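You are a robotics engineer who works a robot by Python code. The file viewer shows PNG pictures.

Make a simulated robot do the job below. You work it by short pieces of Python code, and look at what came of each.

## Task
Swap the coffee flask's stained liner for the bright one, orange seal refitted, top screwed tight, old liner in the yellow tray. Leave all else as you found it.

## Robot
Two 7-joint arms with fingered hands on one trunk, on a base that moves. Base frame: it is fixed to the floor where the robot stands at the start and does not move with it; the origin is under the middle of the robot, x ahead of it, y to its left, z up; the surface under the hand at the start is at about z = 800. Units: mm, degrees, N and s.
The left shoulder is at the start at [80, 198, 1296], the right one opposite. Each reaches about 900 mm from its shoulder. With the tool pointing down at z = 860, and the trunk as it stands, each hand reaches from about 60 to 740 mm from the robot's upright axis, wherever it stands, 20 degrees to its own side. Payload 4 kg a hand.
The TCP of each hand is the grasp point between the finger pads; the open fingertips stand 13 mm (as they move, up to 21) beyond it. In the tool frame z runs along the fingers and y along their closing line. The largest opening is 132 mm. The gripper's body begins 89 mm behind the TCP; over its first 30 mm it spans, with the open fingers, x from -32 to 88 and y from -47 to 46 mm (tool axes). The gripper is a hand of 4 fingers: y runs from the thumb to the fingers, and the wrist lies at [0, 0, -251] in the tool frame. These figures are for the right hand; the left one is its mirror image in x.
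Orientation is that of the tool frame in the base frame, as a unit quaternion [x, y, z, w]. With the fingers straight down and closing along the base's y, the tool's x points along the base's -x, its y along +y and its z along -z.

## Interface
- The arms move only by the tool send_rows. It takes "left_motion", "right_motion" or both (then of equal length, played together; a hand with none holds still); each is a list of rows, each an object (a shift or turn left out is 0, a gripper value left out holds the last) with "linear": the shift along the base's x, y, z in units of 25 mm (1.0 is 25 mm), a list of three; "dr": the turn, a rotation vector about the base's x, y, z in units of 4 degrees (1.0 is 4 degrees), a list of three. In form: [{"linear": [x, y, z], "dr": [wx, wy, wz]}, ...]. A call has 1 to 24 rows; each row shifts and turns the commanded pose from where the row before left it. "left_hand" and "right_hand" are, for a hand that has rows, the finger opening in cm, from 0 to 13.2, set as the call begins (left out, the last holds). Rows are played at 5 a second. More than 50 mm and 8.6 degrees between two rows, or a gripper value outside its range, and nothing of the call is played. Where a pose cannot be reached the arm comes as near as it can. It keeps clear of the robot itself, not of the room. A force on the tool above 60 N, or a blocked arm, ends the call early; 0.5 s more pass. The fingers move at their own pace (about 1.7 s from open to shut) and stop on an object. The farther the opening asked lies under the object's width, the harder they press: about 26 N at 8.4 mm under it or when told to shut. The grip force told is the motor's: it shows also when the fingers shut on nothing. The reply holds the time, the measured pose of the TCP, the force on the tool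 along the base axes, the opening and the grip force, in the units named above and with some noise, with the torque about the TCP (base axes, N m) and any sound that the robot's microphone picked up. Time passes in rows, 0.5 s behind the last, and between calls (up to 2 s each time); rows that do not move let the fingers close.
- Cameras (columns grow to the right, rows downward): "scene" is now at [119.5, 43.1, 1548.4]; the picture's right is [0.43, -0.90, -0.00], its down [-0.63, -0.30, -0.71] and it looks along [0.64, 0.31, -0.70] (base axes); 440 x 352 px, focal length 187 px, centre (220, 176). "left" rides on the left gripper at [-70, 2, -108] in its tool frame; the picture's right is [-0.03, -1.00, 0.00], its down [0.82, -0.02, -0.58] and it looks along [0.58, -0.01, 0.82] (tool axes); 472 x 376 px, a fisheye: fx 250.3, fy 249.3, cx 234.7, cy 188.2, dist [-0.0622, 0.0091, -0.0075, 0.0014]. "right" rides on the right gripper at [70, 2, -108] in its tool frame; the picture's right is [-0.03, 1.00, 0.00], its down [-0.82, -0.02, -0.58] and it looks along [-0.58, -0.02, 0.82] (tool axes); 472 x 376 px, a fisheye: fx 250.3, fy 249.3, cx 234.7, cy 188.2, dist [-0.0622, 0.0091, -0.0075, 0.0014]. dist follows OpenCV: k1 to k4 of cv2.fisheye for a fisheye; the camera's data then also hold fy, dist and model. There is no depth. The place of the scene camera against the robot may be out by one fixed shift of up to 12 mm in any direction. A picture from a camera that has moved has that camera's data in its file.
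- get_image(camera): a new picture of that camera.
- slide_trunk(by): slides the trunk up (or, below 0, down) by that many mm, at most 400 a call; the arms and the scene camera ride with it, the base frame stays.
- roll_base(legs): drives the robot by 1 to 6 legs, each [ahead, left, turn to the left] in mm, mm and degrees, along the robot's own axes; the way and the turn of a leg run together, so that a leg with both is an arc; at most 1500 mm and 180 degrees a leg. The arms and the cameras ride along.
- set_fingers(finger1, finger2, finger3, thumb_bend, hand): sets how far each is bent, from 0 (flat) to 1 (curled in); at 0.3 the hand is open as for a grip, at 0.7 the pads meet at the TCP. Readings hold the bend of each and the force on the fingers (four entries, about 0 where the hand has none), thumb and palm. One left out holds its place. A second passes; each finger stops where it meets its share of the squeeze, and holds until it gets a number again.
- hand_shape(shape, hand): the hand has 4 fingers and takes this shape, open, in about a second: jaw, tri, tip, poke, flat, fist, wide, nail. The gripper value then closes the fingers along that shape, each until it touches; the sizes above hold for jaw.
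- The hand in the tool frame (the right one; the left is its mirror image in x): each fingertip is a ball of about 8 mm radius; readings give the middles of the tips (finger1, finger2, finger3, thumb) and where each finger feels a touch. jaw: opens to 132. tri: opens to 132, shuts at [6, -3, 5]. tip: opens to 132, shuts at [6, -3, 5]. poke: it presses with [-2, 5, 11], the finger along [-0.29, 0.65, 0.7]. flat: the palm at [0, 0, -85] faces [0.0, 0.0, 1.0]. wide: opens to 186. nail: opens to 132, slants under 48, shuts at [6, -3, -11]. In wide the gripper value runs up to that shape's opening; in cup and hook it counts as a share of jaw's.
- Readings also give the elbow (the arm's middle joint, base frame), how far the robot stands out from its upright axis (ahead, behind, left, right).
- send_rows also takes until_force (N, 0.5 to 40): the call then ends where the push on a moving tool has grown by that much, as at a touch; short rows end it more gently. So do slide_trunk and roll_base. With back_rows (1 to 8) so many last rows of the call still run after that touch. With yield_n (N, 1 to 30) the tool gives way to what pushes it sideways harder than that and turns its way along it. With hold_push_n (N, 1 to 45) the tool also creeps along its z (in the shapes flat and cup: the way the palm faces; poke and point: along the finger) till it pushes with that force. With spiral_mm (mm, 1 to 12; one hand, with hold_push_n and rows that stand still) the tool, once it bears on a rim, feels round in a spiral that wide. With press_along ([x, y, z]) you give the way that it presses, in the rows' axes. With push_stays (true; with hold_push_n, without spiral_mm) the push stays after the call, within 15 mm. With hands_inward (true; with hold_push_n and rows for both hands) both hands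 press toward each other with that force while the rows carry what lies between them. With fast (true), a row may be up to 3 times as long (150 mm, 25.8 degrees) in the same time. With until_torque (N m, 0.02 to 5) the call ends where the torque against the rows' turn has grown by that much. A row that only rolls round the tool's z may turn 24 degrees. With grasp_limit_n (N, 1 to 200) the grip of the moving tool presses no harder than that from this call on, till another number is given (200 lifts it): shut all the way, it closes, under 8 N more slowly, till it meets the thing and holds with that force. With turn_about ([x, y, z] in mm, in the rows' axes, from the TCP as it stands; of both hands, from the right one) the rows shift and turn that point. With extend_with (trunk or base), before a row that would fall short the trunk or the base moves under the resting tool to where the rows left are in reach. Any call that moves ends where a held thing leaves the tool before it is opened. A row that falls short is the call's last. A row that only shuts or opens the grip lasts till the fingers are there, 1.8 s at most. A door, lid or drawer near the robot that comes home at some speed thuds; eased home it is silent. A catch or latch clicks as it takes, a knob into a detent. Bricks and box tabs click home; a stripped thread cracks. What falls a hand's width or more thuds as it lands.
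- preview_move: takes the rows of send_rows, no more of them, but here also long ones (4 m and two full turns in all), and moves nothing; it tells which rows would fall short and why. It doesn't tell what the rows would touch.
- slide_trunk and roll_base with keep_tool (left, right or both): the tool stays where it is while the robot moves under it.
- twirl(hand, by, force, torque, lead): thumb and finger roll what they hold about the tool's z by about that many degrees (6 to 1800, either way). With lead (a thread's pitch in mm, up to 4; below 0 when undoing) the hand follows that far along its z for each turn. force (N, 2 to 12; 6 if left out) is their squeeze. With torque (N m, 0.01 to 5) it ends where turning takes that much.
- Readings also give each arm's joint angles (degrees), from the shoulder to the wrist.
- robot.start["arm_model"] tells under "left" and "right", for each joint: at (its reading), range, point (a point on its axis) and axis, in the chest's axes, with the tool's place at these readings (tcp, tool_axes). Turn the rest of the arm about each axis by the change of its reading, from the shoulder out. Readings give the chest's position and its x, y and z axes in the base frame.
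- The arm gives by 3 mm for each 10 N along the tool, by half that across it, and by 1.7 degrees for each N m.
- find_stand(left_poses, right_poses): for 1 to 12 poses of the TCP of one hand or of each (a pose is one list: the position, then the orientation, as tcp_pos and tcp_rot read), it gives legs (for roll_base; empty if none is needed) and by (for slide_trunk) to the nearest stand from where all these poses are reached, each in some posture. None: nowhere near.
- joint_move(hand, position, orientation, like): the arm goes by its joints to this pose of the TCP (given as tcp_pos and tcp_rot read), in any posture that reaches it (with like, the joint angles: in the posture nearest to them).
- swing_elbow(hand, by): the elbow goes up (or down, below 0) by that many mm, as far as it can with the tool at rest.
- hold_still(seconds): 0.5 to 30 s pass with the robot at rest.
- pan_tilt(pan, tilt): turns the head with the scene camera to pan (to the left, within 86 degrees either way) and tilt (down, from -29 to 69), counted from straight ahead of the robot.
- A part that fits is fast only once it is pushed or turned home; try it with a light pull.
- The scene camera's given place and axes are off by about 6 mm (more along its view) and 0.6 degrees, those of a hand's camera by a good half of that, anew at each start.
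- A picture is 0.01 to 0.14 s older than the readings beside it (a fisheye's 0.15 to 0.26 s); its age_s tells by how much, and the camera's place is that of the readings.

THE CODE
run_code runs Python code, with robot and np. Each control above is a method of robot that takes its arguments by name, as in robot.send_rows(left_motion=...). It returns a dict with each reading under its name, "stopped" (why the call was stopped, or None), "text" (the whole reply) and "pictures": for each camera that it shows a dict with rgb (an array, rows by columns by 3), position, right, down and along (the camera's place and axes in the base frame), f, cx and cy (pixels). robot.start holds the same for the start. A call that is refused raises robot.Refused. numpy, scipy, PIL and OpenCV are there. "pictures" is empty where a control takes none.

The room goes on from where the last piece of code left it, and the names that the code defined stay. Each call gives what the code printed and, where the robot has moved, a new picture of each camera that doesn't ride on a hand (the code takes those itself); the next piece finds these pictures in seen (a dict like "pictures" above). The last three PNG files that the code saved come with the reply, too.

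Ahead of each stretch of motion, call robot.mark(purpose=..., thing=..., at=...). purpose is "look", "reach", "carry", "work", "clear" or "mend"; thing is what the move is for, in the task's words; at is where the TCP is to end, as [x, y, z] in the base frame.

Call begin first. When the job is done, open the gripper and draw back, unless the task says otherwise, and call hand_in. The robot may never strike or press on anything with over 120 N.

Request:
begin()

```text
The code runs in /workdir/runs/start0.
time: 0.0
left_tcp_pos: [407.7, 487.4, 981.9]
left_tcp_rot: [0.0, 1.0, -0.002, -0.001]
left_contact_force: [-0.1, 0.7, -0.2]
left_moment: [0.01, 0.02, 0.0]
left_gripper_width: 131.8
left_gripper_force: 0.0
left_shape: jaw
left_bend: [0.3, 0.3, 0.3, 0.3]
left_finger forces: [0.0, 0.0, 0.0, 0.0, 0.1, 0.0]
left_fingertips: [[-17.7, 74.4, 5.2], [18.1, 74.2, 4.7], [18.1, -73.5, 5.1], [-18.5, -74.2, 5.1]]
left_joint angles: [41.6, -7.8, 83.4, 42.6, 105.8, 164.0, 154.2]
left_elbow: [193.4, 294.4, 1123.7]
right_tcp_pos: [635.3, -30.9, 982.5]
right_tcp_rot: [0.0, 1.0, 0.0, -0.001]
right_contact_force: [0.3, -0.6, 0.4]
right_moment: [-0.01, -0.03, -0.02]
right_gripper_width: 131.8
right_gripper_force: 0.0
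right_shape: jaw
right_bend: [0.3, 0.3, 0.3, 0.3]
right_finger forces: [0.0, 0.0, 0.0, 0.0, 0.0, 0.0]
right_fingertips: [[18.7, 74.2, 5.6], [-18.5, 74.0, 4.7], [-18.1, -73.6, 4.7], [17.3, -73.4, 5.1]]
right_joint angles: [-16.6, 54.6, -3.4, 67.1, 105.1, 164.6, 31.7]
right_elbow: [359.6, -113.4, 1121.3]
trunk travel left (down, up): [-706.0, 134.0]
robot x, y, heading: [-0.5, 2.3, 0.1]
stands out: [696.0, 275.0, 571.0, 280.0]
chest position: [5.0, 1.7, 1296.5]
chest axes: [[1.0, 0.0, -0.0028], [0.0, 1.0, -0.0013], [0.0028, 0.0013, 1.0]]
head pan, tilt: [25.8, 44.3]
at 0 s; pictures: scene
```

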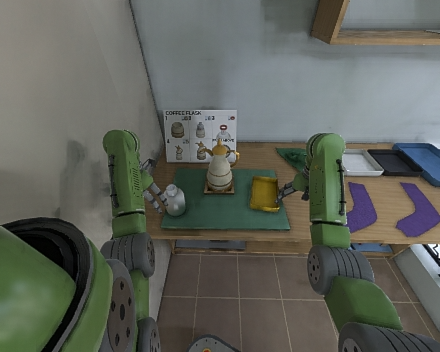

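```python
from PIL import Image
import cv2, json
print(robot.start.keys())
def save(p,name,scale=3,crop=None):
    im=Image.fromarray(p['rgb'].astype(np.uint8))
    if crop: im=im.crop(crop)
    im=im.resize((int(im.width*scale),int(im.height*scale)),Image.LANCZOS); im.save(name)
P={}
for c in ['scene','left','right']:
    r=robot.get_image(camera=c)
    P[c]=r['pictures'][c]
    print(c,{k:v for k,v in P[c].items() if k!='rgb'})
save(P['scene'],'s.png',6,(140,95,320,245))
save(P['left'],'l.png',2.5)
save(P['right'],'r.png',2.5)
print(robot.start['arm_model'])
print(robot.start['text'])
```

```text
dict_keys(['stopped', 'text', 'time', 'left_tcp_pos', 'left_tcp_rot', 'left_contact_force', 'left_moment', 'left_gripper_width', 'left_gripper_force', 'left_shape', 'left_bend', 'left_finger forces', 'left_fingertips', 'left_joint angles', 'left_elbow', 'right_tcp_pos', 'right_tcp_rot', 'right_contact_force', 'right_moment', 'right_gripper_width', 'right_gripper_force', 'right_shape', 'right_bend', 'right_finger forces', 'right_fingertips', 'right_joint angles', 'right_elbow', 'trunk travel left (down, up)', 'robot x, y, heading', 'stands out', 'chest position', 'chest axes', 'head pan, tilt', 'pictures', 'arm_model'])
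scene {'position': array([ 119.5,   43.1, 1548.4]), 'right': array([ 4.347e-01, -9.006e-01, -1.000e-04]), 'down': array([-0.6314, -0.3047, -0.7131]), 'along': array([ 0.6422,  0.31  , -0.7011]), 'f': 187.1, 'cx': 220.0, 'cy': 176.0, 'age_s': 0.046}
left {'position': array([ 478.5,  489.5, 1089.1]), 'right': array([ 2.600e-02, -9.997e-01, -8.000e-04]), 'down': array([-0.8153, -0.0216,  0.5786]), 'along': array([-0.5784, -0.0145, -0.8156]), 'f': 250.3, 'cx': 234.7, 'cy': 188.2, 'fy': 249.3, 'dist': array([-0.0622,  0.0091, -0.0075,  0.0014]), 'model': 'fisheye', 'age_s': 0.226}
right {'position': array([ 564.7,  -29.8, 1089.4]), 'right': array([ 2.580e-02,  9.997e-01, -4.000e-04]), 'down': array([ 0.8168, -0.0208,  0.5766]), 'along': array([ 0.5764, -0.0153, -0.817 ]), 'f': 250.3, 'cx': 234.7, 'cy': 188.2, 'fy': 249.3, 'dist': array([-0.0622,  0.0091, -0.0075,  0.0014]), 'model': 'fisheye', 'age_s': 0.225}
{'left': {'at': [41.56, -7.82, 83.39, 42.58, 105.8, 163.96, 154.2], 'range': [[-107.0, 107.0], [-66.0, 124.0], [-26.0, 95.0], [2.0, 147.0], [-164.0, 164.0], [-164.0, 164.0], [-172.0, 172.0]], 'point': [[76.1, 195.7, 100.7], [76.4, 195.9, 0.6], [59.8, 180.9, -165.8], [188.2, 294.8, -172.3], [265.3, 363.1, -157.7], [401.9, 484.4, -59.2], [402.2, 484.5, -129.2]], 'axis': [[-0.0028, -0.0013, 1.0], [0.6634, -0.7483, 0.0009], [0.6634, -0.7483, 0.0009], [0.6634, -0.7483, 0.0009], [-0.6585, -0.5843, -0.4744], [-0.7819, -0.3776, 0.496], [-0.0046, -0.0016, 1.0]], 'slides': [False, False, False, False, False, False, False], 'tcp': [403.1, 484.8, -310.6], 'tool_axes': [[-1.0, 0.0001, -0.0046], [0.0001, 1.0, 0.0016], [0.0046, 0.0016, -1.0]]}, 'right': {'at': [-16.58, 54.62, -3.4, 67.1, 105.14, 164.58, 31.72], 'range': [[-107.0, 107.0], [-66.0, 124.0], [-26.0, 95.0], [2.0, 147.0], [-164.0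, 164.0], [-164.0, 164.0], [-172.0, 172.0]], 'point': [[76.1, -199.3, 100.1], [76.4, -199.2, 0.1], [207.9, -160.0, -96.7], [355.2, -116.1, -173.4], [453.9, -86.7, -158.5], [628.7, -34.7, -59.5], [629.0, -34.6, -129.5]], 'axis': [[0.0028, 0.0013, -1.0], [0.2854, -0.9584, -0.0004], [0.2854, -0.9584, -0.0004], [0.2854, -0.9584, -0.0004], [0.8424, 0.2506, 0.477], [0.7389, 0.4562, -0.4959], [0.0047, 0.0018, -1.0]], 'slides': [False, False, False, False, False, False, False], 'tcp': [629.9, -34.3, -310.8], 'tool_axes': [[-1.0, 0.0, -0.0047], [0.0, 1.0, 0.0018], [0.0047, 0.0018, -1.0]]}}
time: 0.0
left_tcp_pos: [407.7, 487.4, 981.9]
left_tcp_rot: [0.0, 1.0, -0.002, -0.001]
left_contact_force: [-0.1, 0.7, -0.2]
left_moment: [0.01, 0.02, 0.0]
left_gripper_width: 131.8
left_gripper_force: 0.0
left_shape: jaw
left_bend: [0.3, 0.3, 0.3, 0.3]
left_finger forces: [0.0, 0.0, 0.0, 0.0, 0.1, 0.0]
left_fingertips: [[-17.7, 74.4, 5.2], [18.1, 74.2, 4.7], [18.1, -73.5, 5.1], [-18.5, -74.2, 5.1]]
left_joint angles: [41.6, -7.8, 83.4, 42.6, 105.8, 164.0, 154.2]
left_elbow: [193.4, 294.4, 1123.7]
right_tcp_pos: [635.3, -30.9, 982.5]
right_tcp_rot: [0.0, 1.0, 0.0, -0.001]
right_contact_force: [0.3, -0.6, 0.4]
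right_moment: [-0.01, -0.03, -0.02]
right_gripper_width: 131.8
right_gripper_force: 0.0
right_shape: jaw
right_bend: [0.3, 0.3, 0.3, 0.3]
right_finger forces: [0.0, 0.0, 0.0, 0.0, 0.0, 0.0]
right_fingertips: [[18.7, 74.2, 5.6], [-18.5, 74.0, 4.7], [-18.1, -73.6, 4.7], [17.3, -73.4, 5.1]]
right_joint angles: [-16.6, 54.6, -3.4, 67.1, 105.1, 164.6, 31.7]
right_elbow: [359.6, -113.4, 1121.3]
trunk travel left (down, up): [-706.0, 134.0]
robot x, y, heading: [-0.5, 2.3, 0.1]
stands out: [696.0, 275.0, 571.0, 280.0]
chest position: [5.0, 1.7, 1296.5]
chest axes: [[1.0, 0.0, -0.0028], [0.0, 1.0, -0.0013], [0.0028, 0.0013, 1.0]]
head pan, tilt: [25.8, 44.3]
at 0 s; pictures: s.png, l.png, r.png
```

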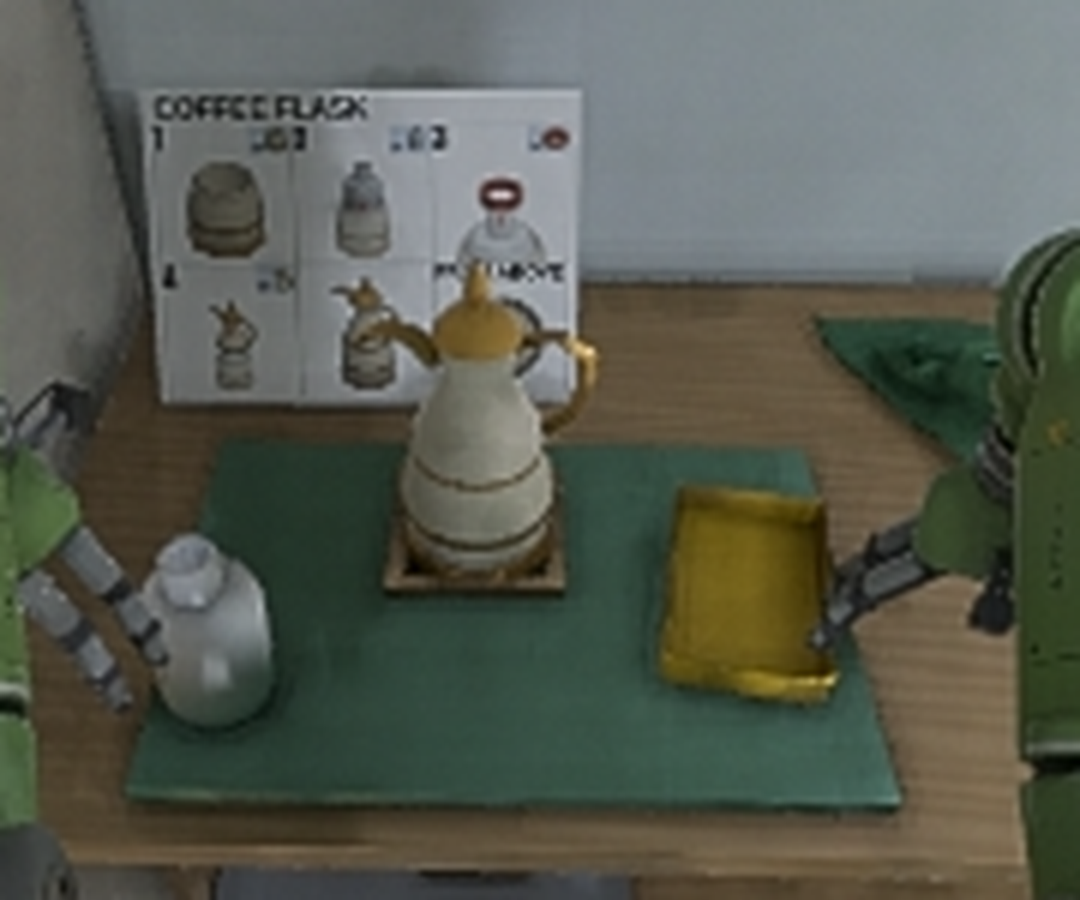

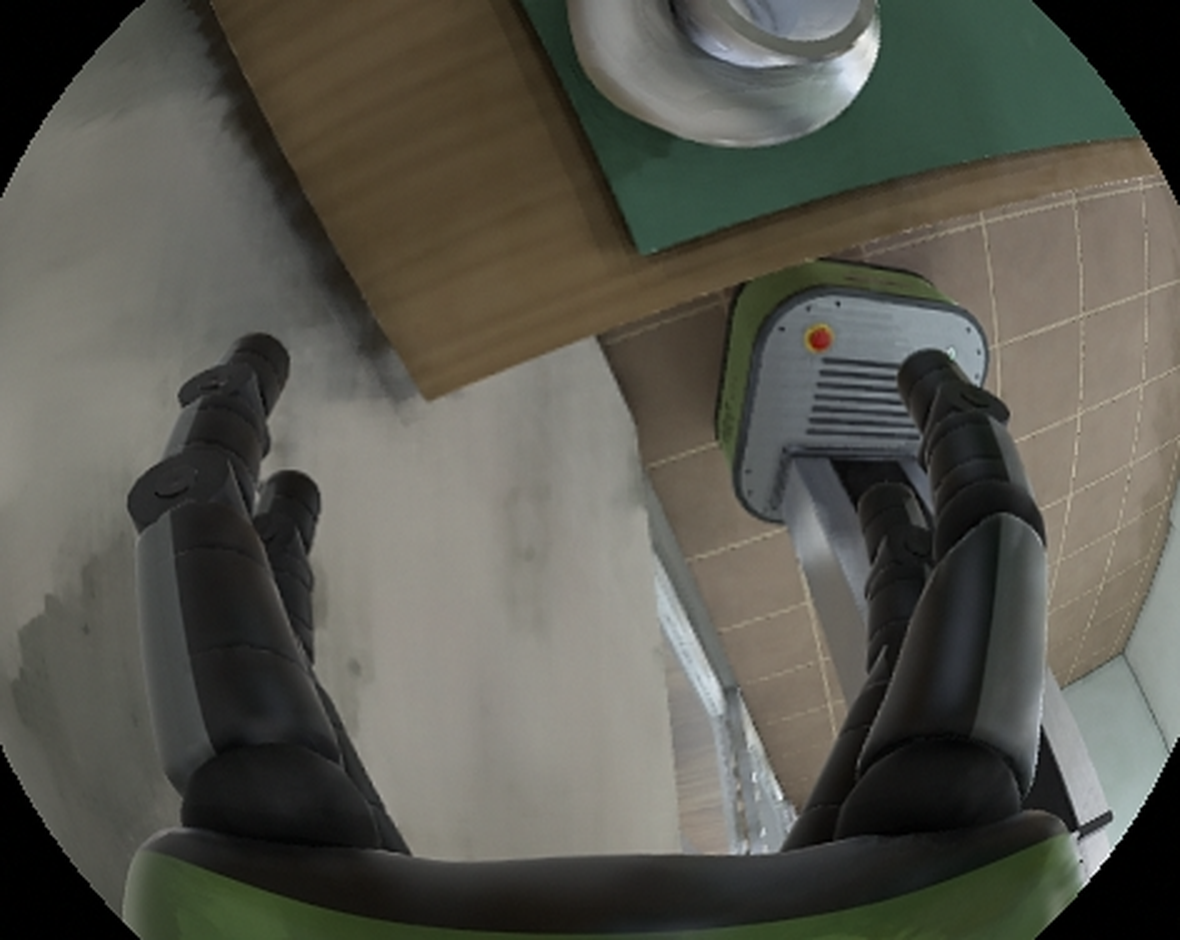

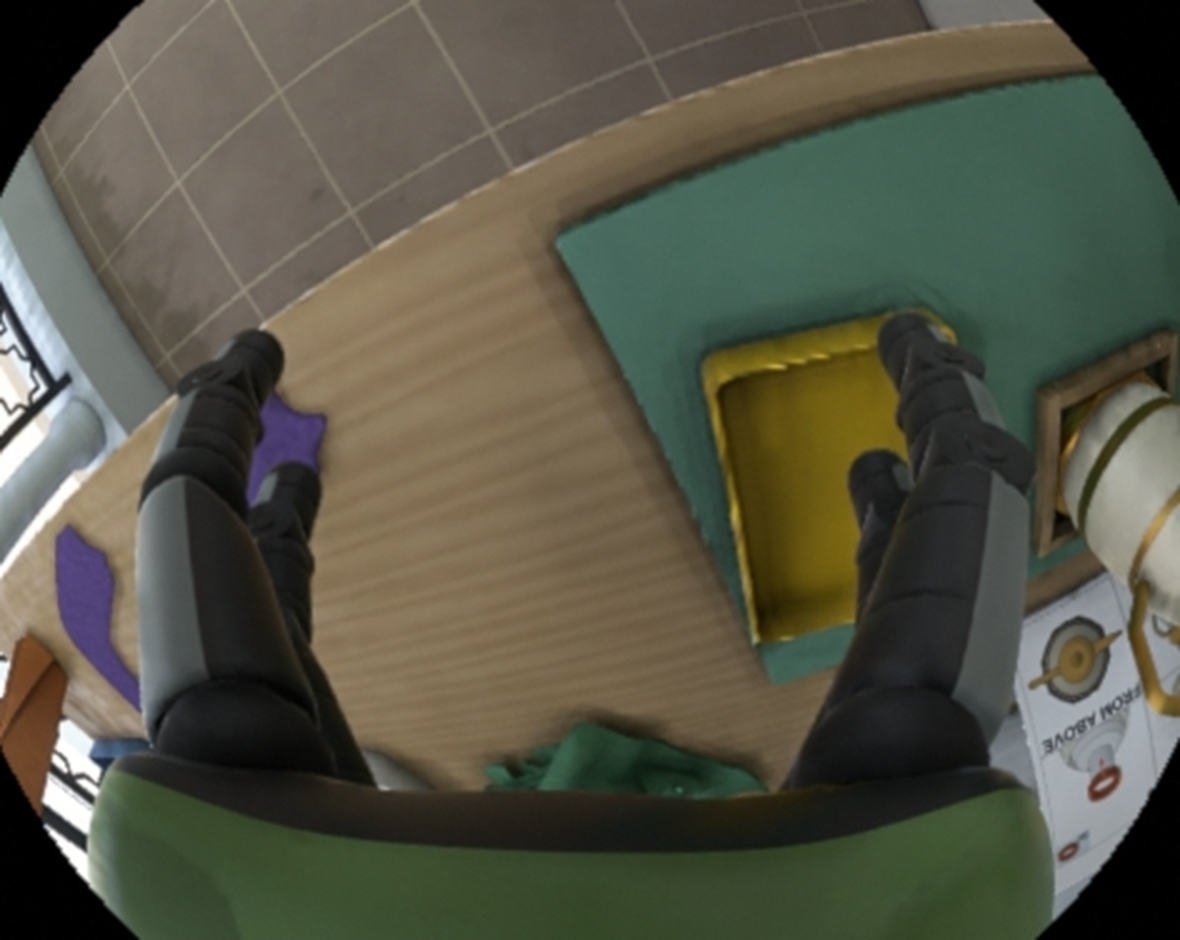

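```python
from scipy.spatial.transform import Rotation as Rot
np.set_printoptions(precision=1,suppress=True)
def ray(p,u,v):
    if p.get('model')=='fisheye':
        K=np.array([[p['f'],0,p['cx']],[0,p['fy'],p['cy']],[0,0,1]])
        xd=(u-p['cx'])/p['f']; yd=(v-p['cy'])/p['fy']; td=np.hypot(xd,yd); k=p['dist']; t=td
        for i in range(20):
            f=t*(1+k[0]*t**2+k[1]*t**4+k[2]*t**6+k[3]*t**8)-td
            df=1+3*k[0]*t**2+5*k[1]*t**4+7*k[2]*t**6+9*k[3]*t**8
            t-=f/df
        s=np.sin(t)/max(td,1e-9); d=np.array([xd*s,yd*s,np.cos(t)])
    else:
        d=np.array([(u-p['cx'])/p['f'],(v-p['cy'])/p['f'],1.])
    w=d[0]*np.array(p['right'])+d[1]*np.array(p['down'])+d[2]*np.array(p['along'])
    return w/np.linalg.norm(w)
def onz(p,u,v,z):
    d=ray(p,u,v); o=np.array(p['position']); return o+d*(z-o[2])/d[2]
def proj(p,X):
    X=np.atleast_2d(X)-np.array(p['position'])
    x=X@p['right'];y=X@p['down'];z=X@p['along']
    if p.get('model')=='fisheye':
        r=np.hypot(x,y); t=np.arctan2(r,z); k=p['dist']
        td=t*(1+k[0]*t**2+k[1]*t**4+k[2]*t**6+k[3]*t**8)
        return np.stack([p['cx']+p['f']*td*x/np.maximum(r,1e-9),p['cy']+p['fy']*td*y/np.maximum(r,1e-9)],1)
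    return np.stack([p['cx']+p['f']*x/z,p['cy']+p['f']*y/z],1)
def tri(obs):
    A=np.zeros((3,3));b=np.zeros(3)
    for p,u,v in obs:
        d=ray(p,u,v);M=np.eye(3)-np.outer(d,d);A+=M;b+=M@p['position']
    X=np.linalg.solve(A,b)
    return X,[np.linalg.norm(np.cross(X-p['position'],ray(p,u,v))) for p,u,v in obs]
def avg(c,n=8):
    ps=[robot.get_image(camera=c)['pictures'][c] for i in range(n)]
    p=dict(ps[-1]); p['rgb']=np.mean([q['rgb'].astype(float) for q in ps],0)
    p['position']=np.mean([q['position'] for q in ps],0)
    return p
S0=avg('scene',12); L0=avg('left',4); R0=avg('right',4)
save(S0,'s.png',11,(158,105,250,200))
save(S0,'s2.png',3)
save(R0,'r.png',6,(370,110,472,376))
for nm,(u,v) in dict(matFL=(161.3,228),matFR=(290,229),matBR=(274,170),matBL=(177,169),frFL=(204,194),frFR=(234,194),trFL=(250,209),trFR=(279,212)).items():
    print(nm,onz(S0,u,v,803))
print(tri([(S0,161.3,228),(L0,642/2.5,254/2.5)]))
print(tri([(S0,290,229),(R0,556/2.5,240/2.5)]))
print(tri([(S0,274,170),(R0,773/2.5,683/2.5)]))
```

```text
matFL [393.3 464.1 803. ]
matFR [636.1 -50.4 803. ]
matBR [985.4 108.9 803. ]
matBL [745.  627.1 803. ]
frFL [646.6 389.5 803. ]
frFR [714.1 249.7 803. ]
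trFL [660.9 143.9 803. ]
trFR [704.4  14.1 803. ]
(array([397.4, 463.8, 798.6]), [np.float64(3.6394052607372), np.float64(3.6394052607373677)])
(array([633.4, -47.8, 807.4]), [np.float64(2.029599431534244), np.float64(2.0295994315341996)])
(array([972.6, 108.2, 813.3]), [np.float64(0.6055716440657019), np.float64(0.6055716440655744)])
at 0 s; pictures: s.png, s2.png, r.png
```

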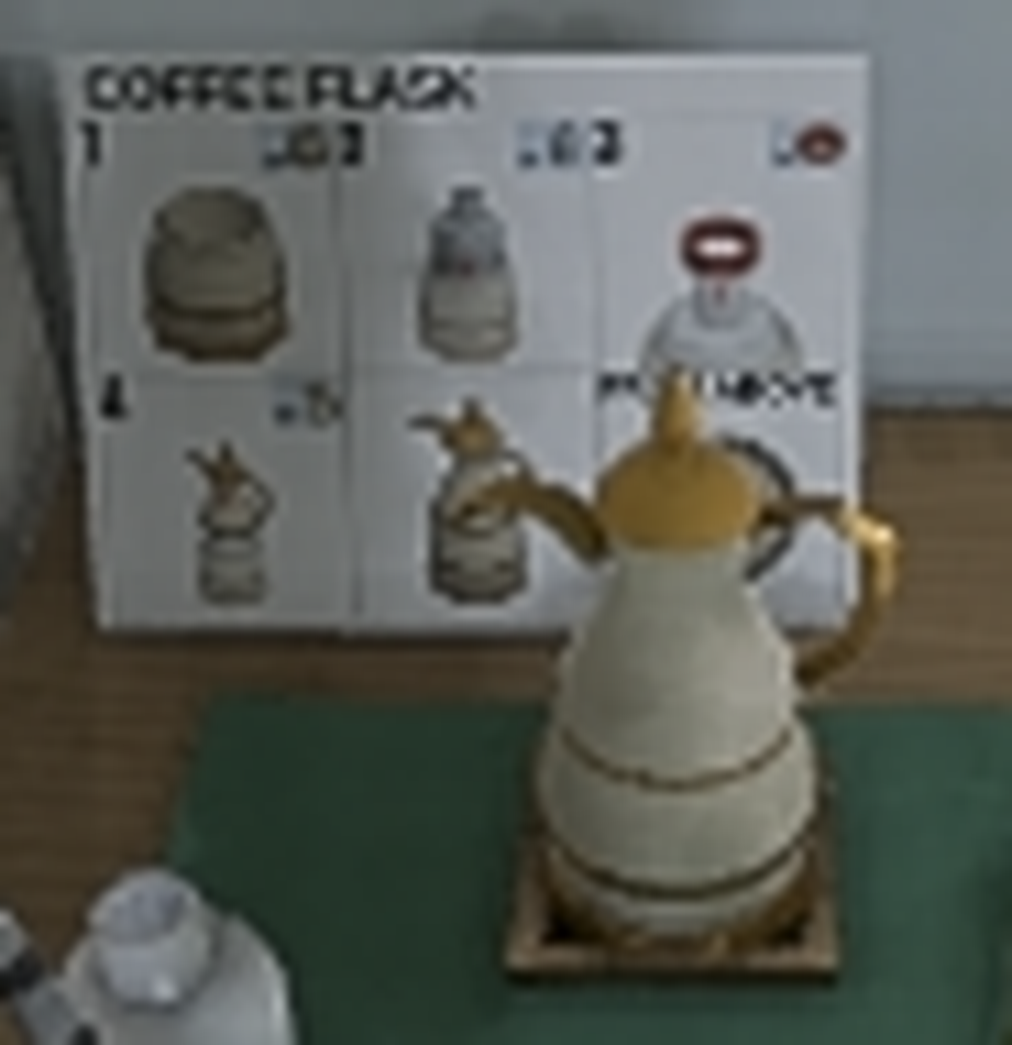

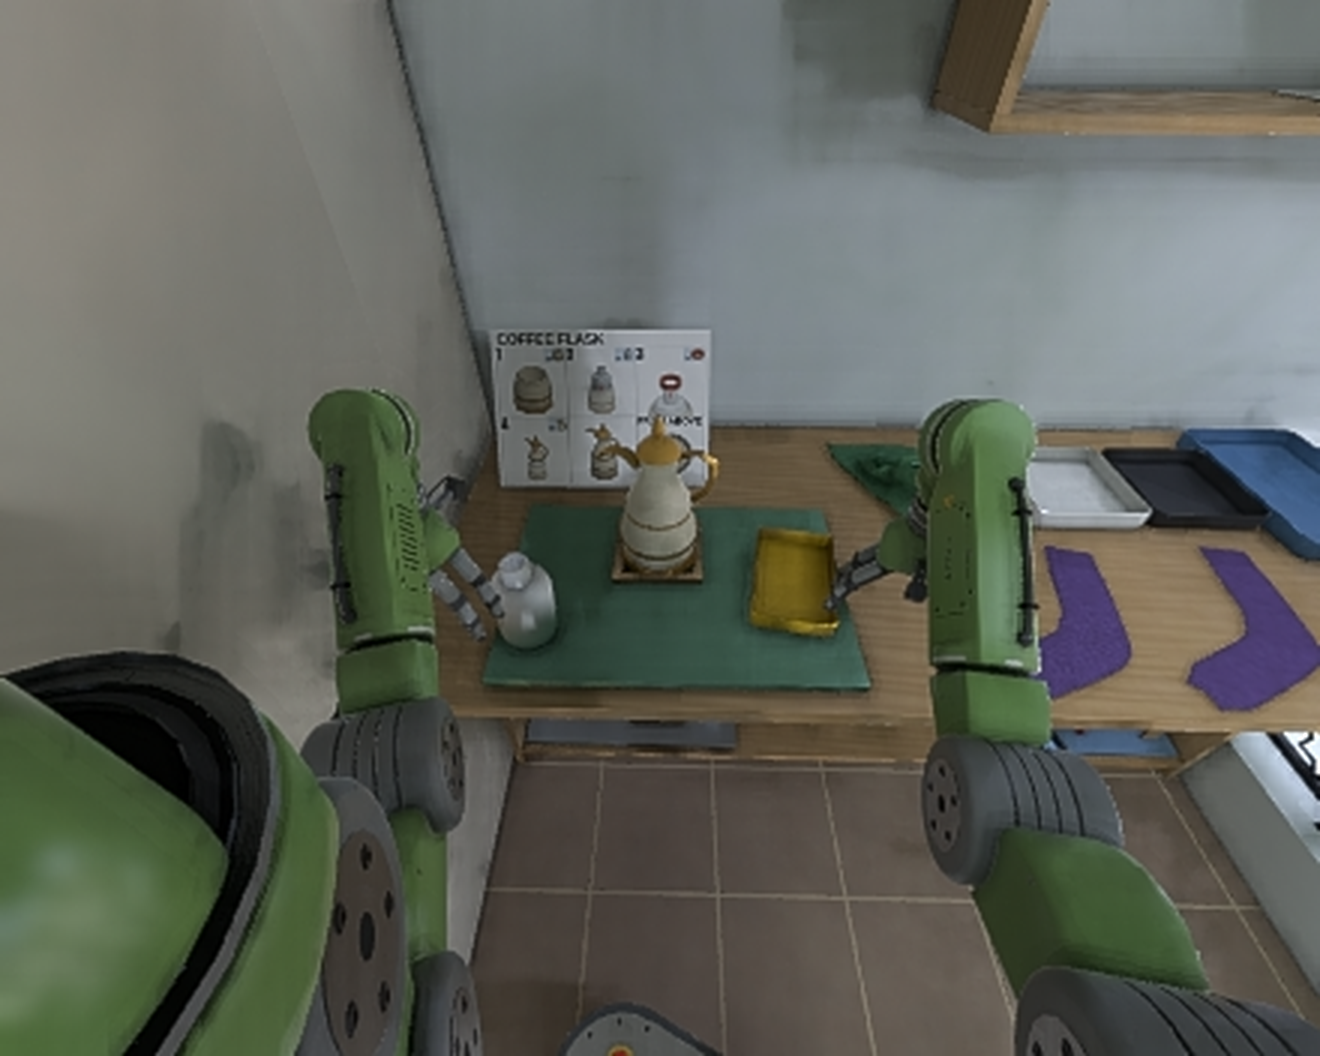

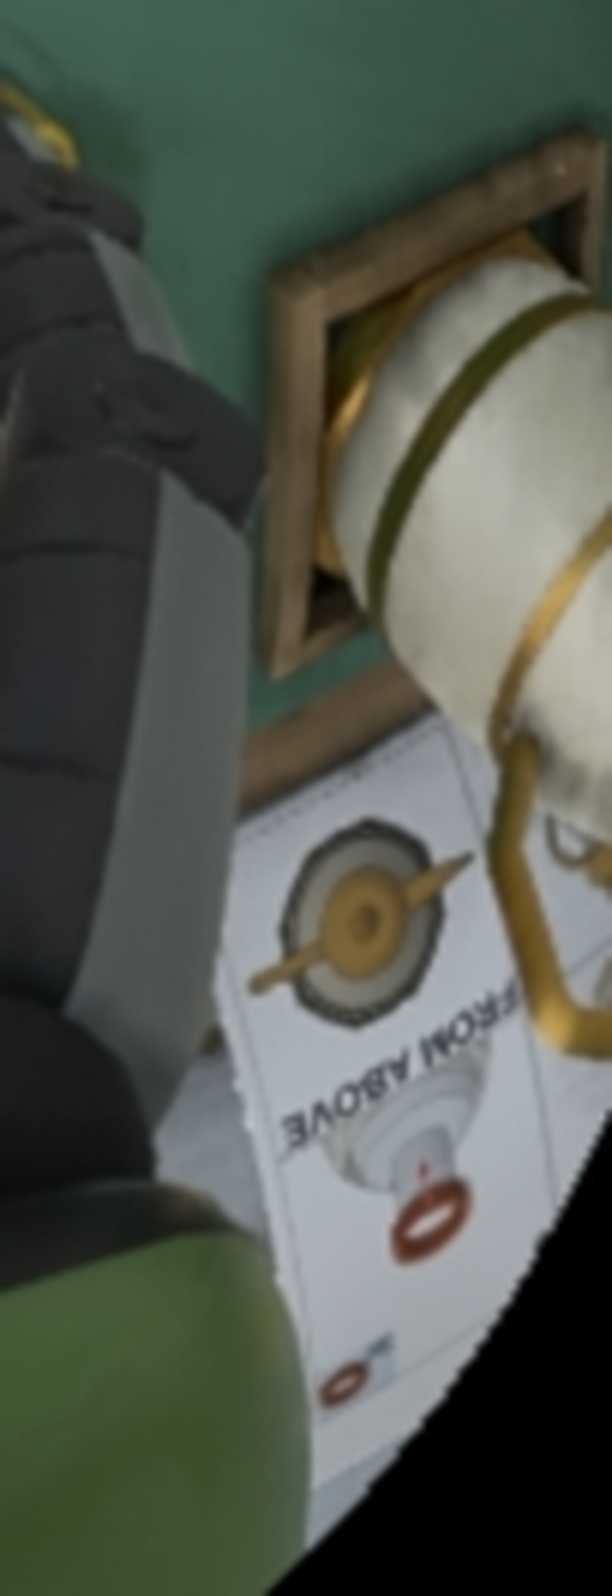

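```python
from scipy.optimize import least_squares
AM=robot.start['arm_model']
def fk(hand,q,pts=False):
    m=AM[hand]; R=np.eye(3); t=np.zeros(3); PP=[]
    for i in range(7):
        a=np.array(m['axis'][i]);a=a/np.linalg.norm(a); p=np.array(m['point'][i])
        PP.append(R@p+t)
        Ri=Rot.from_rotvec(a*np.radians(q[i]-m['at'][i])).as_matrix()
        t=R@(p-Ri@p)+t; R=R@Ri
    X=R@np.array(m['tcp'])+t; Rt=R@np.array(m['tool_axes']).T
    return (X,Rt,PP) if pts else (X,Rt)
def ik(hand,X,Rt,q0):
    m=AM[hand]; lo=np.array(m['range'])[:,0]; hi=np.array(m['range'])[:,1]
    q0=np.clip(q0,lo+1e-3,hi-1e-3)
    def f(q):
        x,r=fk(hand,q); return np.r_[x-X,Rot.from_matrix(r@Rt.T).as_rotvec()*300,(q-q0)*0.005]
    s=least_squares(f,q0,bounds=(lo,hi)); return s.x,np.linalg.norm(s.fun[:6])
def Rdown(yaw): # yaw of tool frame about base z from the start orientation
    return Rot.from_euler('z',yaw,degrees=True).as_matrix()@np.diag([-1.,1,-1])
TH=25.3
nv=np.array([np.cos(np.radians(TH)),np.sin(np.radians(TH)),0]); tv=np.array([-nv[1],nv[0],0])
def T(n,t,z): return n*nv+t*tv+np.array([0,0,z])
def toT(X): return np.array([X@nv,X@tv,X[2]])
for dz in [-250,-350,-450,-550]:
    row=[]
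    for d in [150,250,350,450,550,650,700,750]:
        q,e=ik('right',np.array([76+d,-199,dz]),Rdown(0),np.array([0,54,0,67,105,160,15.]))
        row.append('%4.0f'%e)
    print(dz,row)
print('table corner',toT(onz(L0,428/2.5,402/2.5,800)), toT(onz(L0,215/2.5,10/2.5,800)))
for nm,(u,v) in dict(matFL=(161.3,228),matFR=(290,229),matBR=(274,170),matBL=(177,169),trFL=(250,209),trFR=(279,212),trBL=(253,176.5),trBR=(278,178),edge=(220,239),back=(260,142),posterL=(166.5,162.5),posterR=(236,162.5)).items():
    print(nm,toT(onz(S0,u,v,803)))
print('frame FR top',[toT(x) if i==0 else x for i,x in enumerate(tri([(S0,158+838/11,105+962/11),(R0,370+272/6,110+283/6)]))])
print('frame FL top',[toT(x) if i==0 else x for i,x in enumerate(tri([(S0,158+506/11,105+962/11),(R0,370+592/6,110+132/6)]))])
print('floor wall',toT(onz(S0,515/3,765/3,0)),toT(onz(S0,490/3,880/3,0)),'base front',toT(onz(S0,625/3,1005/3,250)))
```

```text
-250 ['  92', '  64', '  60', '   5', '   0', '   2', '  40', '  79']
-350 ['  21', '   0', '   0', '   0', '   0', '   8', '  46', '  85']
-450 ['   0', '   0', '   0', '   0', '   0', '  25', '  63', ' 101']
-550 ['   0', '   0', '   0', '   0', '   0', '  55', '  92', ' 130']
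table corner [530.6 381.2 800. ] [792.2 377.3 800. ]
matFL [553.9 251.5 803. ]
matFR [ 553.6 -317.4  803. ]
matBR [ 937.4 -322.7  803. ]
matBL [941.5 248.6 803. ]
trFL [ 659.  -152.3  803. ]
trFR [ 642.8 -288.3  803. ]
trBL [ 882.1 -193.   803. ]
trBR [ 871.2 -332.1  803. ]
edge [504.2  -9.  803. ]
back [1224.9 -282.   803. ]
posterL [1000.1  323.1  803. ]
posterR [1003.5 -103.1  803. ]
frame FR top [array([745.1, -79.1, 818.9]), [np.float64(3.1725329706618037), np.float64(3.1725329706621213)]]
frame FL top [array([747.8,  74.7, 817.9]), [np.float64(0.7209825692363353), np.float64(0.7209825692365733)]]
floor wall [767.6 392.3   0. ] [491.9 399.4   0. ] base front [242.5  50.9 250. ]
at 0 s; pictures: none, as the robot has not moved
```

```python
print(tri([(S0,620/3,1053/3),(L0,818/2.5,338/2.5)]))
def show(r,h=None):
    print('stopped:',r.get('stopped'))
    for ln in r['text'].split('\n'):
        k=ln.split(':')[0]
        if h and k.startswith(('left' if h=='right' else 'right')+'_'): continue
        if any(s in k for s in ['fingertips','_shape','stands out','chest axes','head pan','_elbow']): continue
        print(ln)
robot.mark(purpose='reach',thing='coffee flask top',at=T(823,-2,1120).tolist())
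r=robot.slide_trunk(by=120,keep_tool='both'); show(r)
S1=avg('scene',4)
r=robot.roll_base(legs=[[245,11,25.2]],keep_tool='both'); show(r)
S2=avg('scene',4)
```

```text
(array([139.7, 127.5, 246.8]), [np.float64(0.7085083876689163), np.float64(0.708508387668844)])
stopped: None
time: 2.5
left_tcp_pos: [408.6, 486.9, 980.6]
left_tcp_rot: [0.0, 1.0, -0.002, -0.001]
left_contact_force: [0.0, -0.1, -0.9]
left_moment: [-0.02, 0.0, -0.02]
left_gripper_width: 131.8
left_gripper_force: 0.0
left_bend: [0.3, 0.3, 0.3, 0.3]
left_finger forces: [0.0, 0.1, 0.1, 0.0, 0.1, 0.0]
left_joint angles: [41.6, -4.0, 51.7, 63.0, 123.4, 143.6, 171.8]
right_tcp_pos: [634.9, -31.2, 982.5]
right_tcp_rot: [0.0, 1.0, -0.001, -0.001]
right_contact_force: [-0.1, -0.5, 0.2]
right_moment: [0.0, 0.06, 0.02]
right_gripper_width: 131.8
right_gripper_force: 0.0
right_bend: [0.3, 0.3, 0.3, 0.3]
right_finger forces: [0.1, 0.1, 0.0, 0.1, 0.0, 0.1]
right_joint angles: [-16.6, 48.7, -4.0, 56.7, 135.0, 126.8, 61.6]
trunk travel left (down, up): [-826.0, 14.0]
robot x, y, heading: [-0.5, 2.3, 0.1]
chest position: [4.1, 1.6, 1414.1]
stopped: None
time: 7.4
left_tcp_pos: [410.2, 486.5, 982.4]
left_tcp_rot: [-0.002, 1.0, 0.002, 0.0]
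left_contact_force: [-0.2, -0.2, 0.7]
left_moment: [0.02, 0.0, -0.02]
left_gripper_width: 131.8
left_gripper_force: 0.0
left_bend: [0.3, 0.3, 0.3, 0.3]
left_finger forces: [0.0, 0.0, 0.0, 0.0, 0.0, 0.0]
left_joint angles: [26.0, -37.1, 62.9, 87.9, 117.9, 150.3, 160.1]
right_tcp_pos: [634.2, -32.5, 982.8]
right_tcp_rot: [-0.001, 1.0, 0.001, 0.0]
right_contact_force: [0.1, -0.2, 0.2]
right_moment: [-0.01, -0.01, -0.01]
right_gripper_width: 131.8
right_gripper_force: 0.1
right_bend: [0.3, 0.3, 0.3, 0.3]
right_finger forces: [0.0, 0.0, 0.1, 0.0, 0.0, 0.0]
right_joint angles: [8.2, -31.1, 48.7, 100.6, 105.3, 164.6, 28.9]
trunk travel left (down, up): [-824.0, 16.0]
robot x, y, heading: [208.5, 51.7, 22.1]
chest position: [210.3, 51.5, 1414.5]
cut short: leg 1
at 7 s; pictures: scene
```

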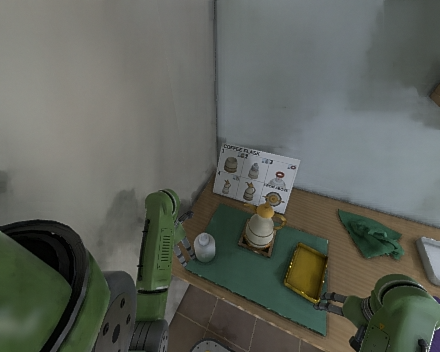

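```python
print(r['text'])
S2=avg('scene',8)
save(S2,'s.png',9,(205,138,315,262))
save(S2,'s2.png',7,(175,190,335,315))
print({k:v for k,v in S2.items() if k!='rgb'})
```

```text
time: 7.4
left_tcp_pos: [410.2, 486.5, 982.4]
left_tcp_rot: [-0.002, 1.0, 0.002, 0.0]
left_contact_force: [-0.2, -0.2, 0.7]
left_moment: [0.02, 0.0, -0.02]
left_gripper_width: 131.8
left_gripper_force: 0.0
left_shape: jaw
left_bend: [0.3, 0.3, 0.3, 0.3]
left_finger forces: [0.0, 0.0, 0.0, 0.0, 0.0, 0.0]
left_fingertips: [[-17.7, 74.4, 5.2], [18.1, 74.2, 4.7], [18.1, -73.5, 5.1], [-18.5, -74.2, 5.1]]
left_joint angles: [26.0, -37.1, 62.9, 87.9, 117.9, 150.3, 160.1]
left_elbow: [215.2, 271.4, 1145.2]
right_tcp_pos: [634.2, -32.5, 982.8]
right_tcp_rot: [-0.001, 1.0, 0.001, 0.0]
right_contact_force: [0.1, -0.2, 0.2]
right_moment: [-0.01, -0.01, -0.01]
right_gripper_width: 131.8
right_gripper_force: 0.1
right_shape: jaw
right_bend: [0.3, 0.3, 0.3, 0.3]
right_finger forces: [0.0, 0.0, 0.1, 0.0, 0.0, 0.0]
right_fingertips: [[18.7, 74.2, 5.6], [-18.5, 74.0, 4.7], [-18.1, -73.6, 4.7], [17.3, -73.4, 5.1]]
right_joint angles: [8.2, -31.1, 48.7, 100.6, 105.3, 164.6, 28.9]
right_elbow: [355.5, -103.7, 1122.8]
trunk travel left (down, up): [-824.0, 16.0]
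robot x, y, heading: [208.5, 51.7, 22.1]
stands out: [441.0, 275.0, 416.0, 324.0]
chest position: [210.3, 51.5, 1414.5]
chest axes: [[0.9271, 0.3748, -0.0007], [-0.3748, 0.9271, 0.0], [0.0007, 0.0002, 1.0]]
head pan, tilt: [25.8, 44.3]
cut short: leg 1
{'position': array([ 302.3,  132.7, 1666.7]), 'right': array([ 0.7, -0.7, -0. ]), 'down': array([-0.5, -0.5, -0.7]), 'along': array([ 0.5,  0.5, -0.7]), 'f': 187.1, 'cx': 220.0, 'cy': 176.0, 'age_s': 0.049}
at 7 s; pictures: s.png, s2.png
```

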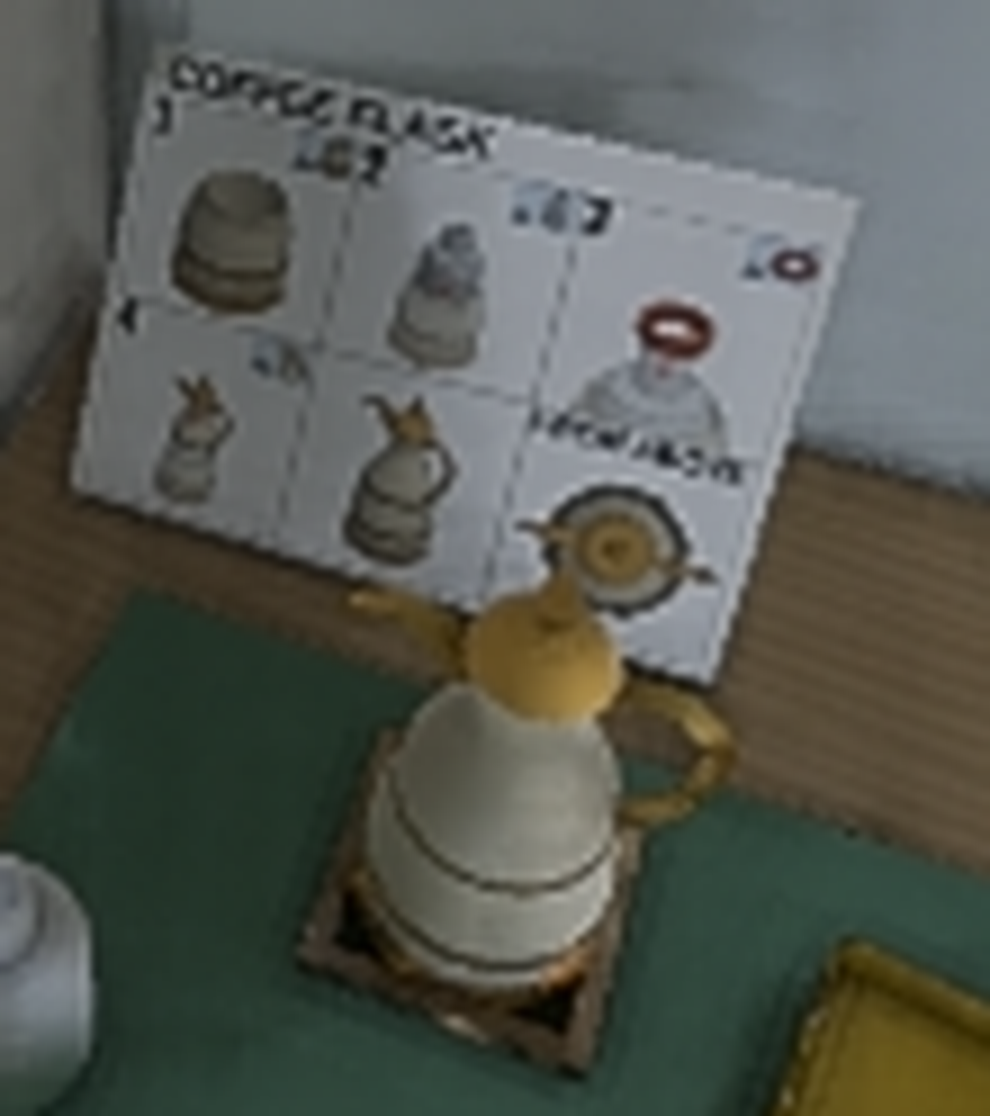

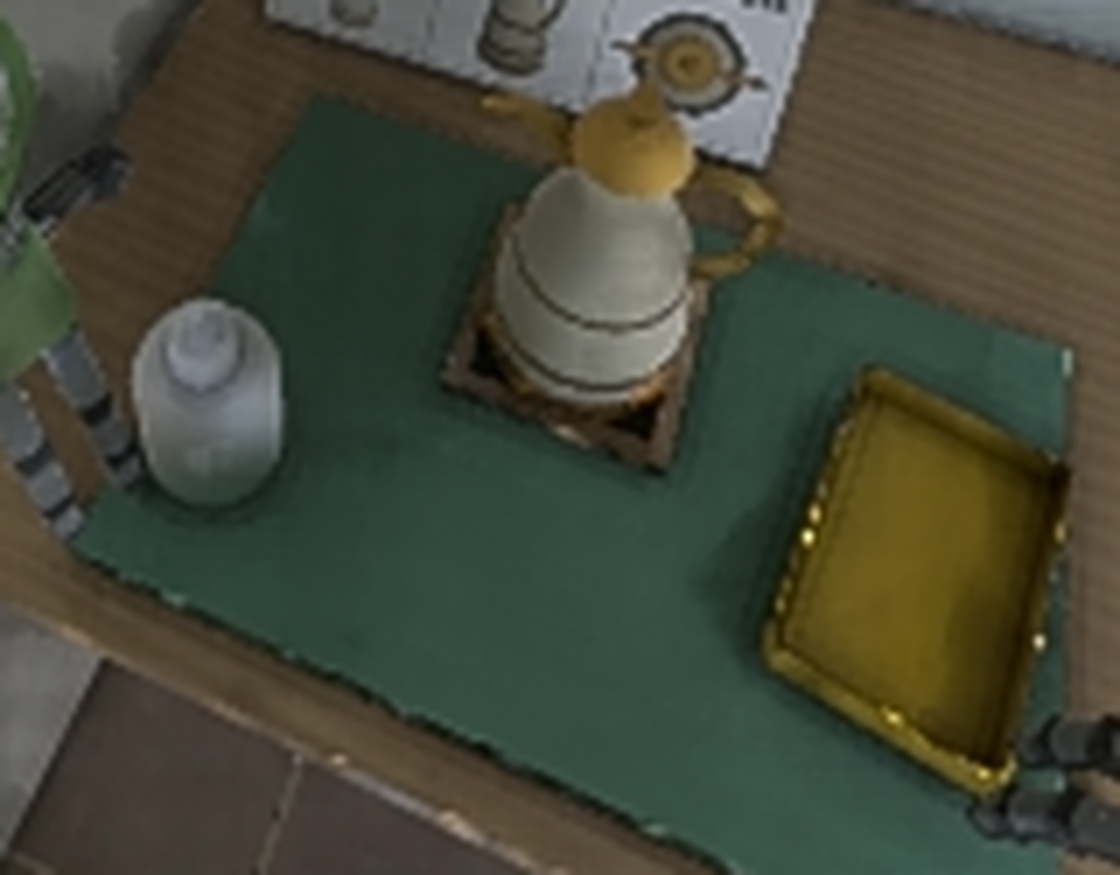

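```python
def a0(x,y): return (S0,158+x/11-.5,105+y/11-.5)
def a2(x,y): return (S2,205+x/9-.5,138+y/9-.5)
def b2(x,y): return (S2,175+x/7-.5,190+y/7-.5)
def pt(nm,*o):
    X,e=tri(o); print(nm,toT(X),np.array(e)); return X
pt('finial',a0(677,370),a2(562,572))
pt('lid',a0(680,497),a2(543,660))
pt('spout',a0(452,522),a2(350,598))
pt('handle',a0(882,542),a2(725,742))
pt('frFL',a0(506,962),a2(298,952))
pt('frFR',a0(838,962),a2(585,1068))
pt('liner mouth',a0(147,908),b2(203,335))
pt('mat FR/BR',(S0,274,170),b2(1070,350))
pt('mat BL',(S0,177,169),b2(315,95))
pt('mat FL',(S0,161.3,228),b2(68,543))
for nm,(x,y) in dict(FL=(762,655),FR=(1000,795),BR=(1072,465),BL=(870,365)).items():
    p,u,v=b2(x,y); print('tray',nm,toT(onz(p,u,v,830)))
```

```text
finial [ 798.1   -3.9 1111. ] [1.2 1.2]
lid [ 795.4   -5.6 1053.3] [1.9 1.9]
spout [ 818.7   88.7 1022.5] [3.5 3.5]
handle [ 805.9  -89.2 1023.2] [2.1 2.1]
frFL [727.9  71.2 846.3] [2.8 2.8]
frFR [720.4 -75.9 856.5] [2.2 2.2]
liner mouth [631.4 187.6 987.9] [2.4 2.4]
mat FR/BR [ 930.7 -322.6  809.6] [2.5 2.5]
mat BL [934.2 245.2 809.6] [1. 1.]
mat FL [556.  254.4 799.3] [1.6 1.6]
tray FL [ 647.  -154.4  830. ]
tray FR [ 626.8 -283.7  830. ]
tray BR [ 833.1 -319.2  830. ]
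tray BL [ 853.6 -193.6  830. ]
at 7 s; pictures: none, as the robot has not moved
```

```python
from scipy.interpolate import PchipInterpolator, CubicSpline
RT=Rot.from_euler('z',TH,degrees=True).as_matrix()
def poseR(yaw,tn=0,tt=0):  # table-frame yaw, then a tilt (rotvec about n,t in deg)
    return RT@Rot.from_rotvec(np.radians([tn,tt,0])).as_matrix()@Rdown(yaw)
last={}
def upd(r):
    global last
    last=r; return r
def state(): 
    return upd(robot.get_image(camera='scene'))
def cur(h,r=None):
    r=r or last
    return np.array(r[h+'_tcp_pos'],float),Rot.from_quat(r[h+'_tcp_rot']).as_matrix()
def cur6(h,yaw_near=0,r=None):
    X,R=cur(h,r); Rl=RT.T@R; z=Rl[:,2]; ax=np.cross([0,0,-1.],z); s=np.linalg.norm(ax)
    rv=ax/max(s,1e-9)*np.arctan2(s,-z[2]); R0_=Rot.from_rotvec(-rv).as_matrix()@Rl
    yaw=np.degrees(np.arctan2(-R0_[1,0],-R0_[0,0])); yaw=yaw_near+(yaw-yaw_near+180)%360-180
    return np.r_[toT(X),yaw,np.degrees(rv[:2])]
def ease(n,a=0.2):
    t=(np.arange(n)+.5)/n; v=np.minimum(1,np.minimum(t,1-t)/a+0.15); return np.r_[0,np.cumsum(v)/v.sum()]
def samples(W,n,us=None,a=0.2):
    W=np.array([list(w)+[0]*(6-len(w)) for w in W],float)
    if us is None:
        d=np.maximum(np.linalg.norm(np.diff(W[:,:3],axis=0),axis=1)/45,np.linalg.norm(np.diff(W[:,3:],axis=0),axis=1)/8)+1e-6
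        us=np.r_[0,np.cumsum(d)/d.sum()]
    return PchipInterpolator(us,W)(ease(n,a))
def torows(S):
    rows=[]
    for a,b in zip(S[:-1],S[1:]):
        dx=T(*b[:3])-T(*a[:3]); dr=Rot.from_matrix(poseR(*b[3:])@poseR(*a[3:]).T).as_rotvec()
        rows.append({'linear':(dx/25).tolist(),'dr':(np.degrees(dr)/4).tolist()})
    return rows
def mx(rows): return max(np.linalg.norm(x['linear'])*25 for x in rows),max(np.linalg.norm(x['dr'])*4 for x in rows)
state()
l6=cur6('left');r6=cur6('right');print(l6,r6)
yl=lambda u:l6[3]+(146-l6[3])*u
WL=[l6,[578,245,1030,yl(.2),0,0],[590,195,1075,yl(.5),-2,-3],[620,135,1095,146,-8.5,-12.5]]
SL=samples(WL,24,us=[0,.2,.5,1],a=0.1)
WR=[r6,[650,-225,1085,-50,0,0],[760,-80,1150,-78,0,0],[815,-2,1155,-90,0,0]]
SR=samples(WR,24)
rl,rr=torows(SL),torows(SR);print(mx(rl),mx(rr))
print(poseR(*SL[-1,3:])[:,2]@nv,poseR(*SL[-1,3:])[:,2]@tv)
print(robot.preview_move(left_motion=rl,right_motion=rr)['text'])
```

```text
Traceback (most recent call last):
  File "code7", line 36, in <module>
    l6=cur6('left');r6=cur6('right');print(l6,r6)
  File "code7", line 16, in cur6
    X,R=cur(h,r); Rl=RT.T@R; z=Rl[:,2]; ax=np.cross([0,0,-1.],z); s=np.linalg.norm(ax)
        ~~~^^^^^
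  File "code7", line 14, in cur
    return np.array(r[h+'_tcp_pos'],float),Rot.from_quat(r[h+'_tcp_rot']).as_matrix()
                    ~^^^^^^^^^^^^^^
KeyError: 'left_tcp_pos'
at 7 s; pictures: none, as the robot has not moved
```

```python
print(last.keys())
upd(r)
l6=cur6('left');r6=cur6('right');print(l6,r6)
yl=lambda u:l6[3]+(146-l6[3])*u
WL=[l6,[578,245,1030,yl(.2),0,0],[590,195,1075,yl(.5),-2,-3],[620,135,1095,146,-8.5,-12.5]]
SL=samples(WL,24,us=[0,.2,.5,1],a=0.1)
WR=[r6,[650,-225,1085,-50,0,0],[760,-80,1150,-78,0,0],[815,-2,1155,-90,0,0]]
SR=samples(WR,24)
rl,rr=torows(SL),torows(SR);print(mx(rl),mx(rr))
print(poseR(*SL[-1,3:])[:,2]@nv,poseR(*SL[-1,3:])[:,2]@tv)
print(robot.preview_move(left_motion=rl,right_motion=rr)['text'])
```

```text
dict_keys(['stopped', 'text', 'taken', 'pictures'])
[578.8 264.5 982.4 -25.1   0.2  -0.1] [ 559.5 -300.4  982.8  -25.2    0.1   -0. ]
(np.float64(12.063148742935715), np.float64(7.78617821369528)) (np.float64(22.427369568193658), np.float64(3.484240603760633))
0.21564403798830137 -0.14663794583204492
left hand would fall short: row 5, 6, 7, 8, 9, 10, 11, 12, 13, 14, 15, 16, 17, 18, 19, 20, 21, 22, 23 (row 5: joint 6, 7 at its end (1 is at the shoulder); short by 10.0 mm and 7.0 degrees; no clear posture reaches the last pose from here; it does with the base 71.0 mm ahead and 71.0 to the left; it does with the tool turned by [14.0, -2.0, 4.0] degrees about the base axes; with extend_with the robot looks for a place from which the rows are in reach)
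left fingertips at the last pose, as now bent (base frame): [[475.0, 316.0, 1086.0], [509.0, 311.0, 1096.0], [532.0, 457.0, 1096.0], [498.0, 462.0, 1087.0]]
right fingertips at the last pose, as now bent (base frame): [[797.0, 393.0, 1150.0], [813.0, 360.0, 1150.0], [679.0, 297.0, 1150.0], [663.0, 330.0, 1150.0]]
at 7 s; pictures: scene
```

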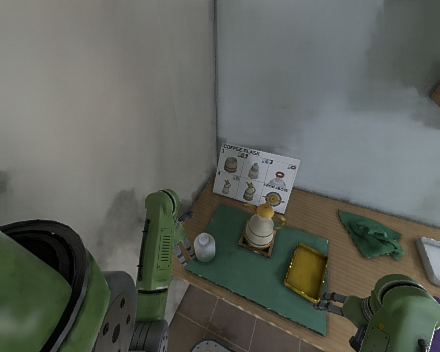

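```python
def tochest(X,R,r=None):
    r=r or last; C=np.array(r['chest axes']).T; c=np.array(r['chest position'])
    return C.T@(X-c),C.T@R
def ikpath(h,S,every=1,q=None):
    q=np.array(last[h+'_joint angles'],float) if q is None else q
    for i,s in enumerate(S):
        X,R=tochest(T(*s[:3]),poseR(*s[3:])); q,e=ik(h,X,R,q)
        if i%every==0 or i==len(S)-1: print(i,s,q,'%.1f'%e)
    return q
for h in ['left','right']:
    X,R=fk(h,last[h+'_joint angles']); X2,R2=tochest(*cur(h)); print(X-X2,np.degrees(Rot.from_matrix(R@R2.T).as_rotvec()))
ikpath('left',SL,2); ikpath('right',SR,4)
```

```text
[-3.  -1.   2.3] [-0.1 -0.1 -0. ]
[-2.8 -1.8  0.4] [ 0.1 -0.1  0. ]
0 [578.8 264.5 982.4 -25.1   0.2  -0.1] [ 25.8 -36.1  62.2  87.4 118.2 149.8 160.6] 0.0
2 [578.3 260.6 996.  -16.4   0.2  -0. ] [ 25.2 -37.2  64.9  87.6 114.2 154.5 166.1] 0.0
4 [ 578.   251.8 1017.8   -1.     0.1   -0. ] [ 25.1 -38.9  69.   87.8 106.  164.  172. ] 8.1
6 [ 578.2  241.  1035.7   14.4   -0.1   -0.1] [ 34.1 -45.7  78.4  85.  109.3 164.  172. ] 69.5
8 [ 580.9  226.2 1052.1   29.7   -0.5   -0.7] [ 44.8 -55.2  85.8  86.6 114.2 164.  172. ] 130.9
10 [ 585.3  209.7 1065.9   45.1   -1.2   -1.8] [ 60.  -66.   83.7  99.  121.7 164.  172. ] 187.1
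12 [ 590.   195.  1075.    60.5   -2.    -3. ] [ 92.1 -66.   35.7 147.  134.3 164.  172. ] 222.1
14 [ 594.5  182.5 1080.7   75.8   -2.8   -4.3] [107.  -66.   27.5 147.  136.6 164.  172. ] 238.8
16 [ 599.3  170.7 1085.8   91.2   -3.8   -5.7] [107.  -66.   24.1 147.  134.  164.  172. ] 265.7
18 [ 604.6  159.5 1090.   106.6   -5.    -7.4] [107.  -66.   20.4 147.  132.  164.  172. ] 309.2
20 [ 610.3  149.2 1093.   121.9   -6.3   -9.2] [107.  -66.   16.4 147.  130.4 164.  172. ] 363.1
22 [ 616.4  139.8 1094.7  137.3   -7.7  -11.3] [107.  -66.   12.  147.  129.4 164.  172. ] 423.2
24 [ 620.   135.  1095.   146.    -8.5  -12.5] [107.  -66.    9.2 147.  129.1 164.  172. ] 459.0
0 [ 559.5 -300.4  982.8  -25.2    0.1   -0. ] [  7.6 -30.8  49.1  99.7 105.7 164.   30. ] 0.0
4 [ 588.2 -280.5 1020.4  -33.2    0.1   -0. ] [  3.  -35.8  70.1  83.7 105.7 164.   42.6] 0.0
8 [ 638.4 -236.6 1075.2  -46.9    0.    -0. ] [ -4.9 -31.3  90.   59.2 105.6 164.   64.1] 0.0
12 [ 687.9 -180.5 1114.4  -60.     0.     0. ] [-12.4 -14.5  93.   39.5 105.6 164.   84.8] 0.0
16 [ 737.1 -112.1 1143.6  -72.5    0.     0. ] [-19.6   8.4  81.   28.5 105.7 164.  104.5] 0.0
20 [ 786.7  -42.7 1153.4  -84.     0.     0. ] [-25.1  32.8  52.3  32.2 107.8 161.8 123.6] 0.0
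24 [ 815.   -2. 1155.  -90.    0.    0.] [-27.7  49.4  29.7  35.9 114.7 154.1 139.1] 0.0
at 7 s; pictures: none, as the robot has not moved
```

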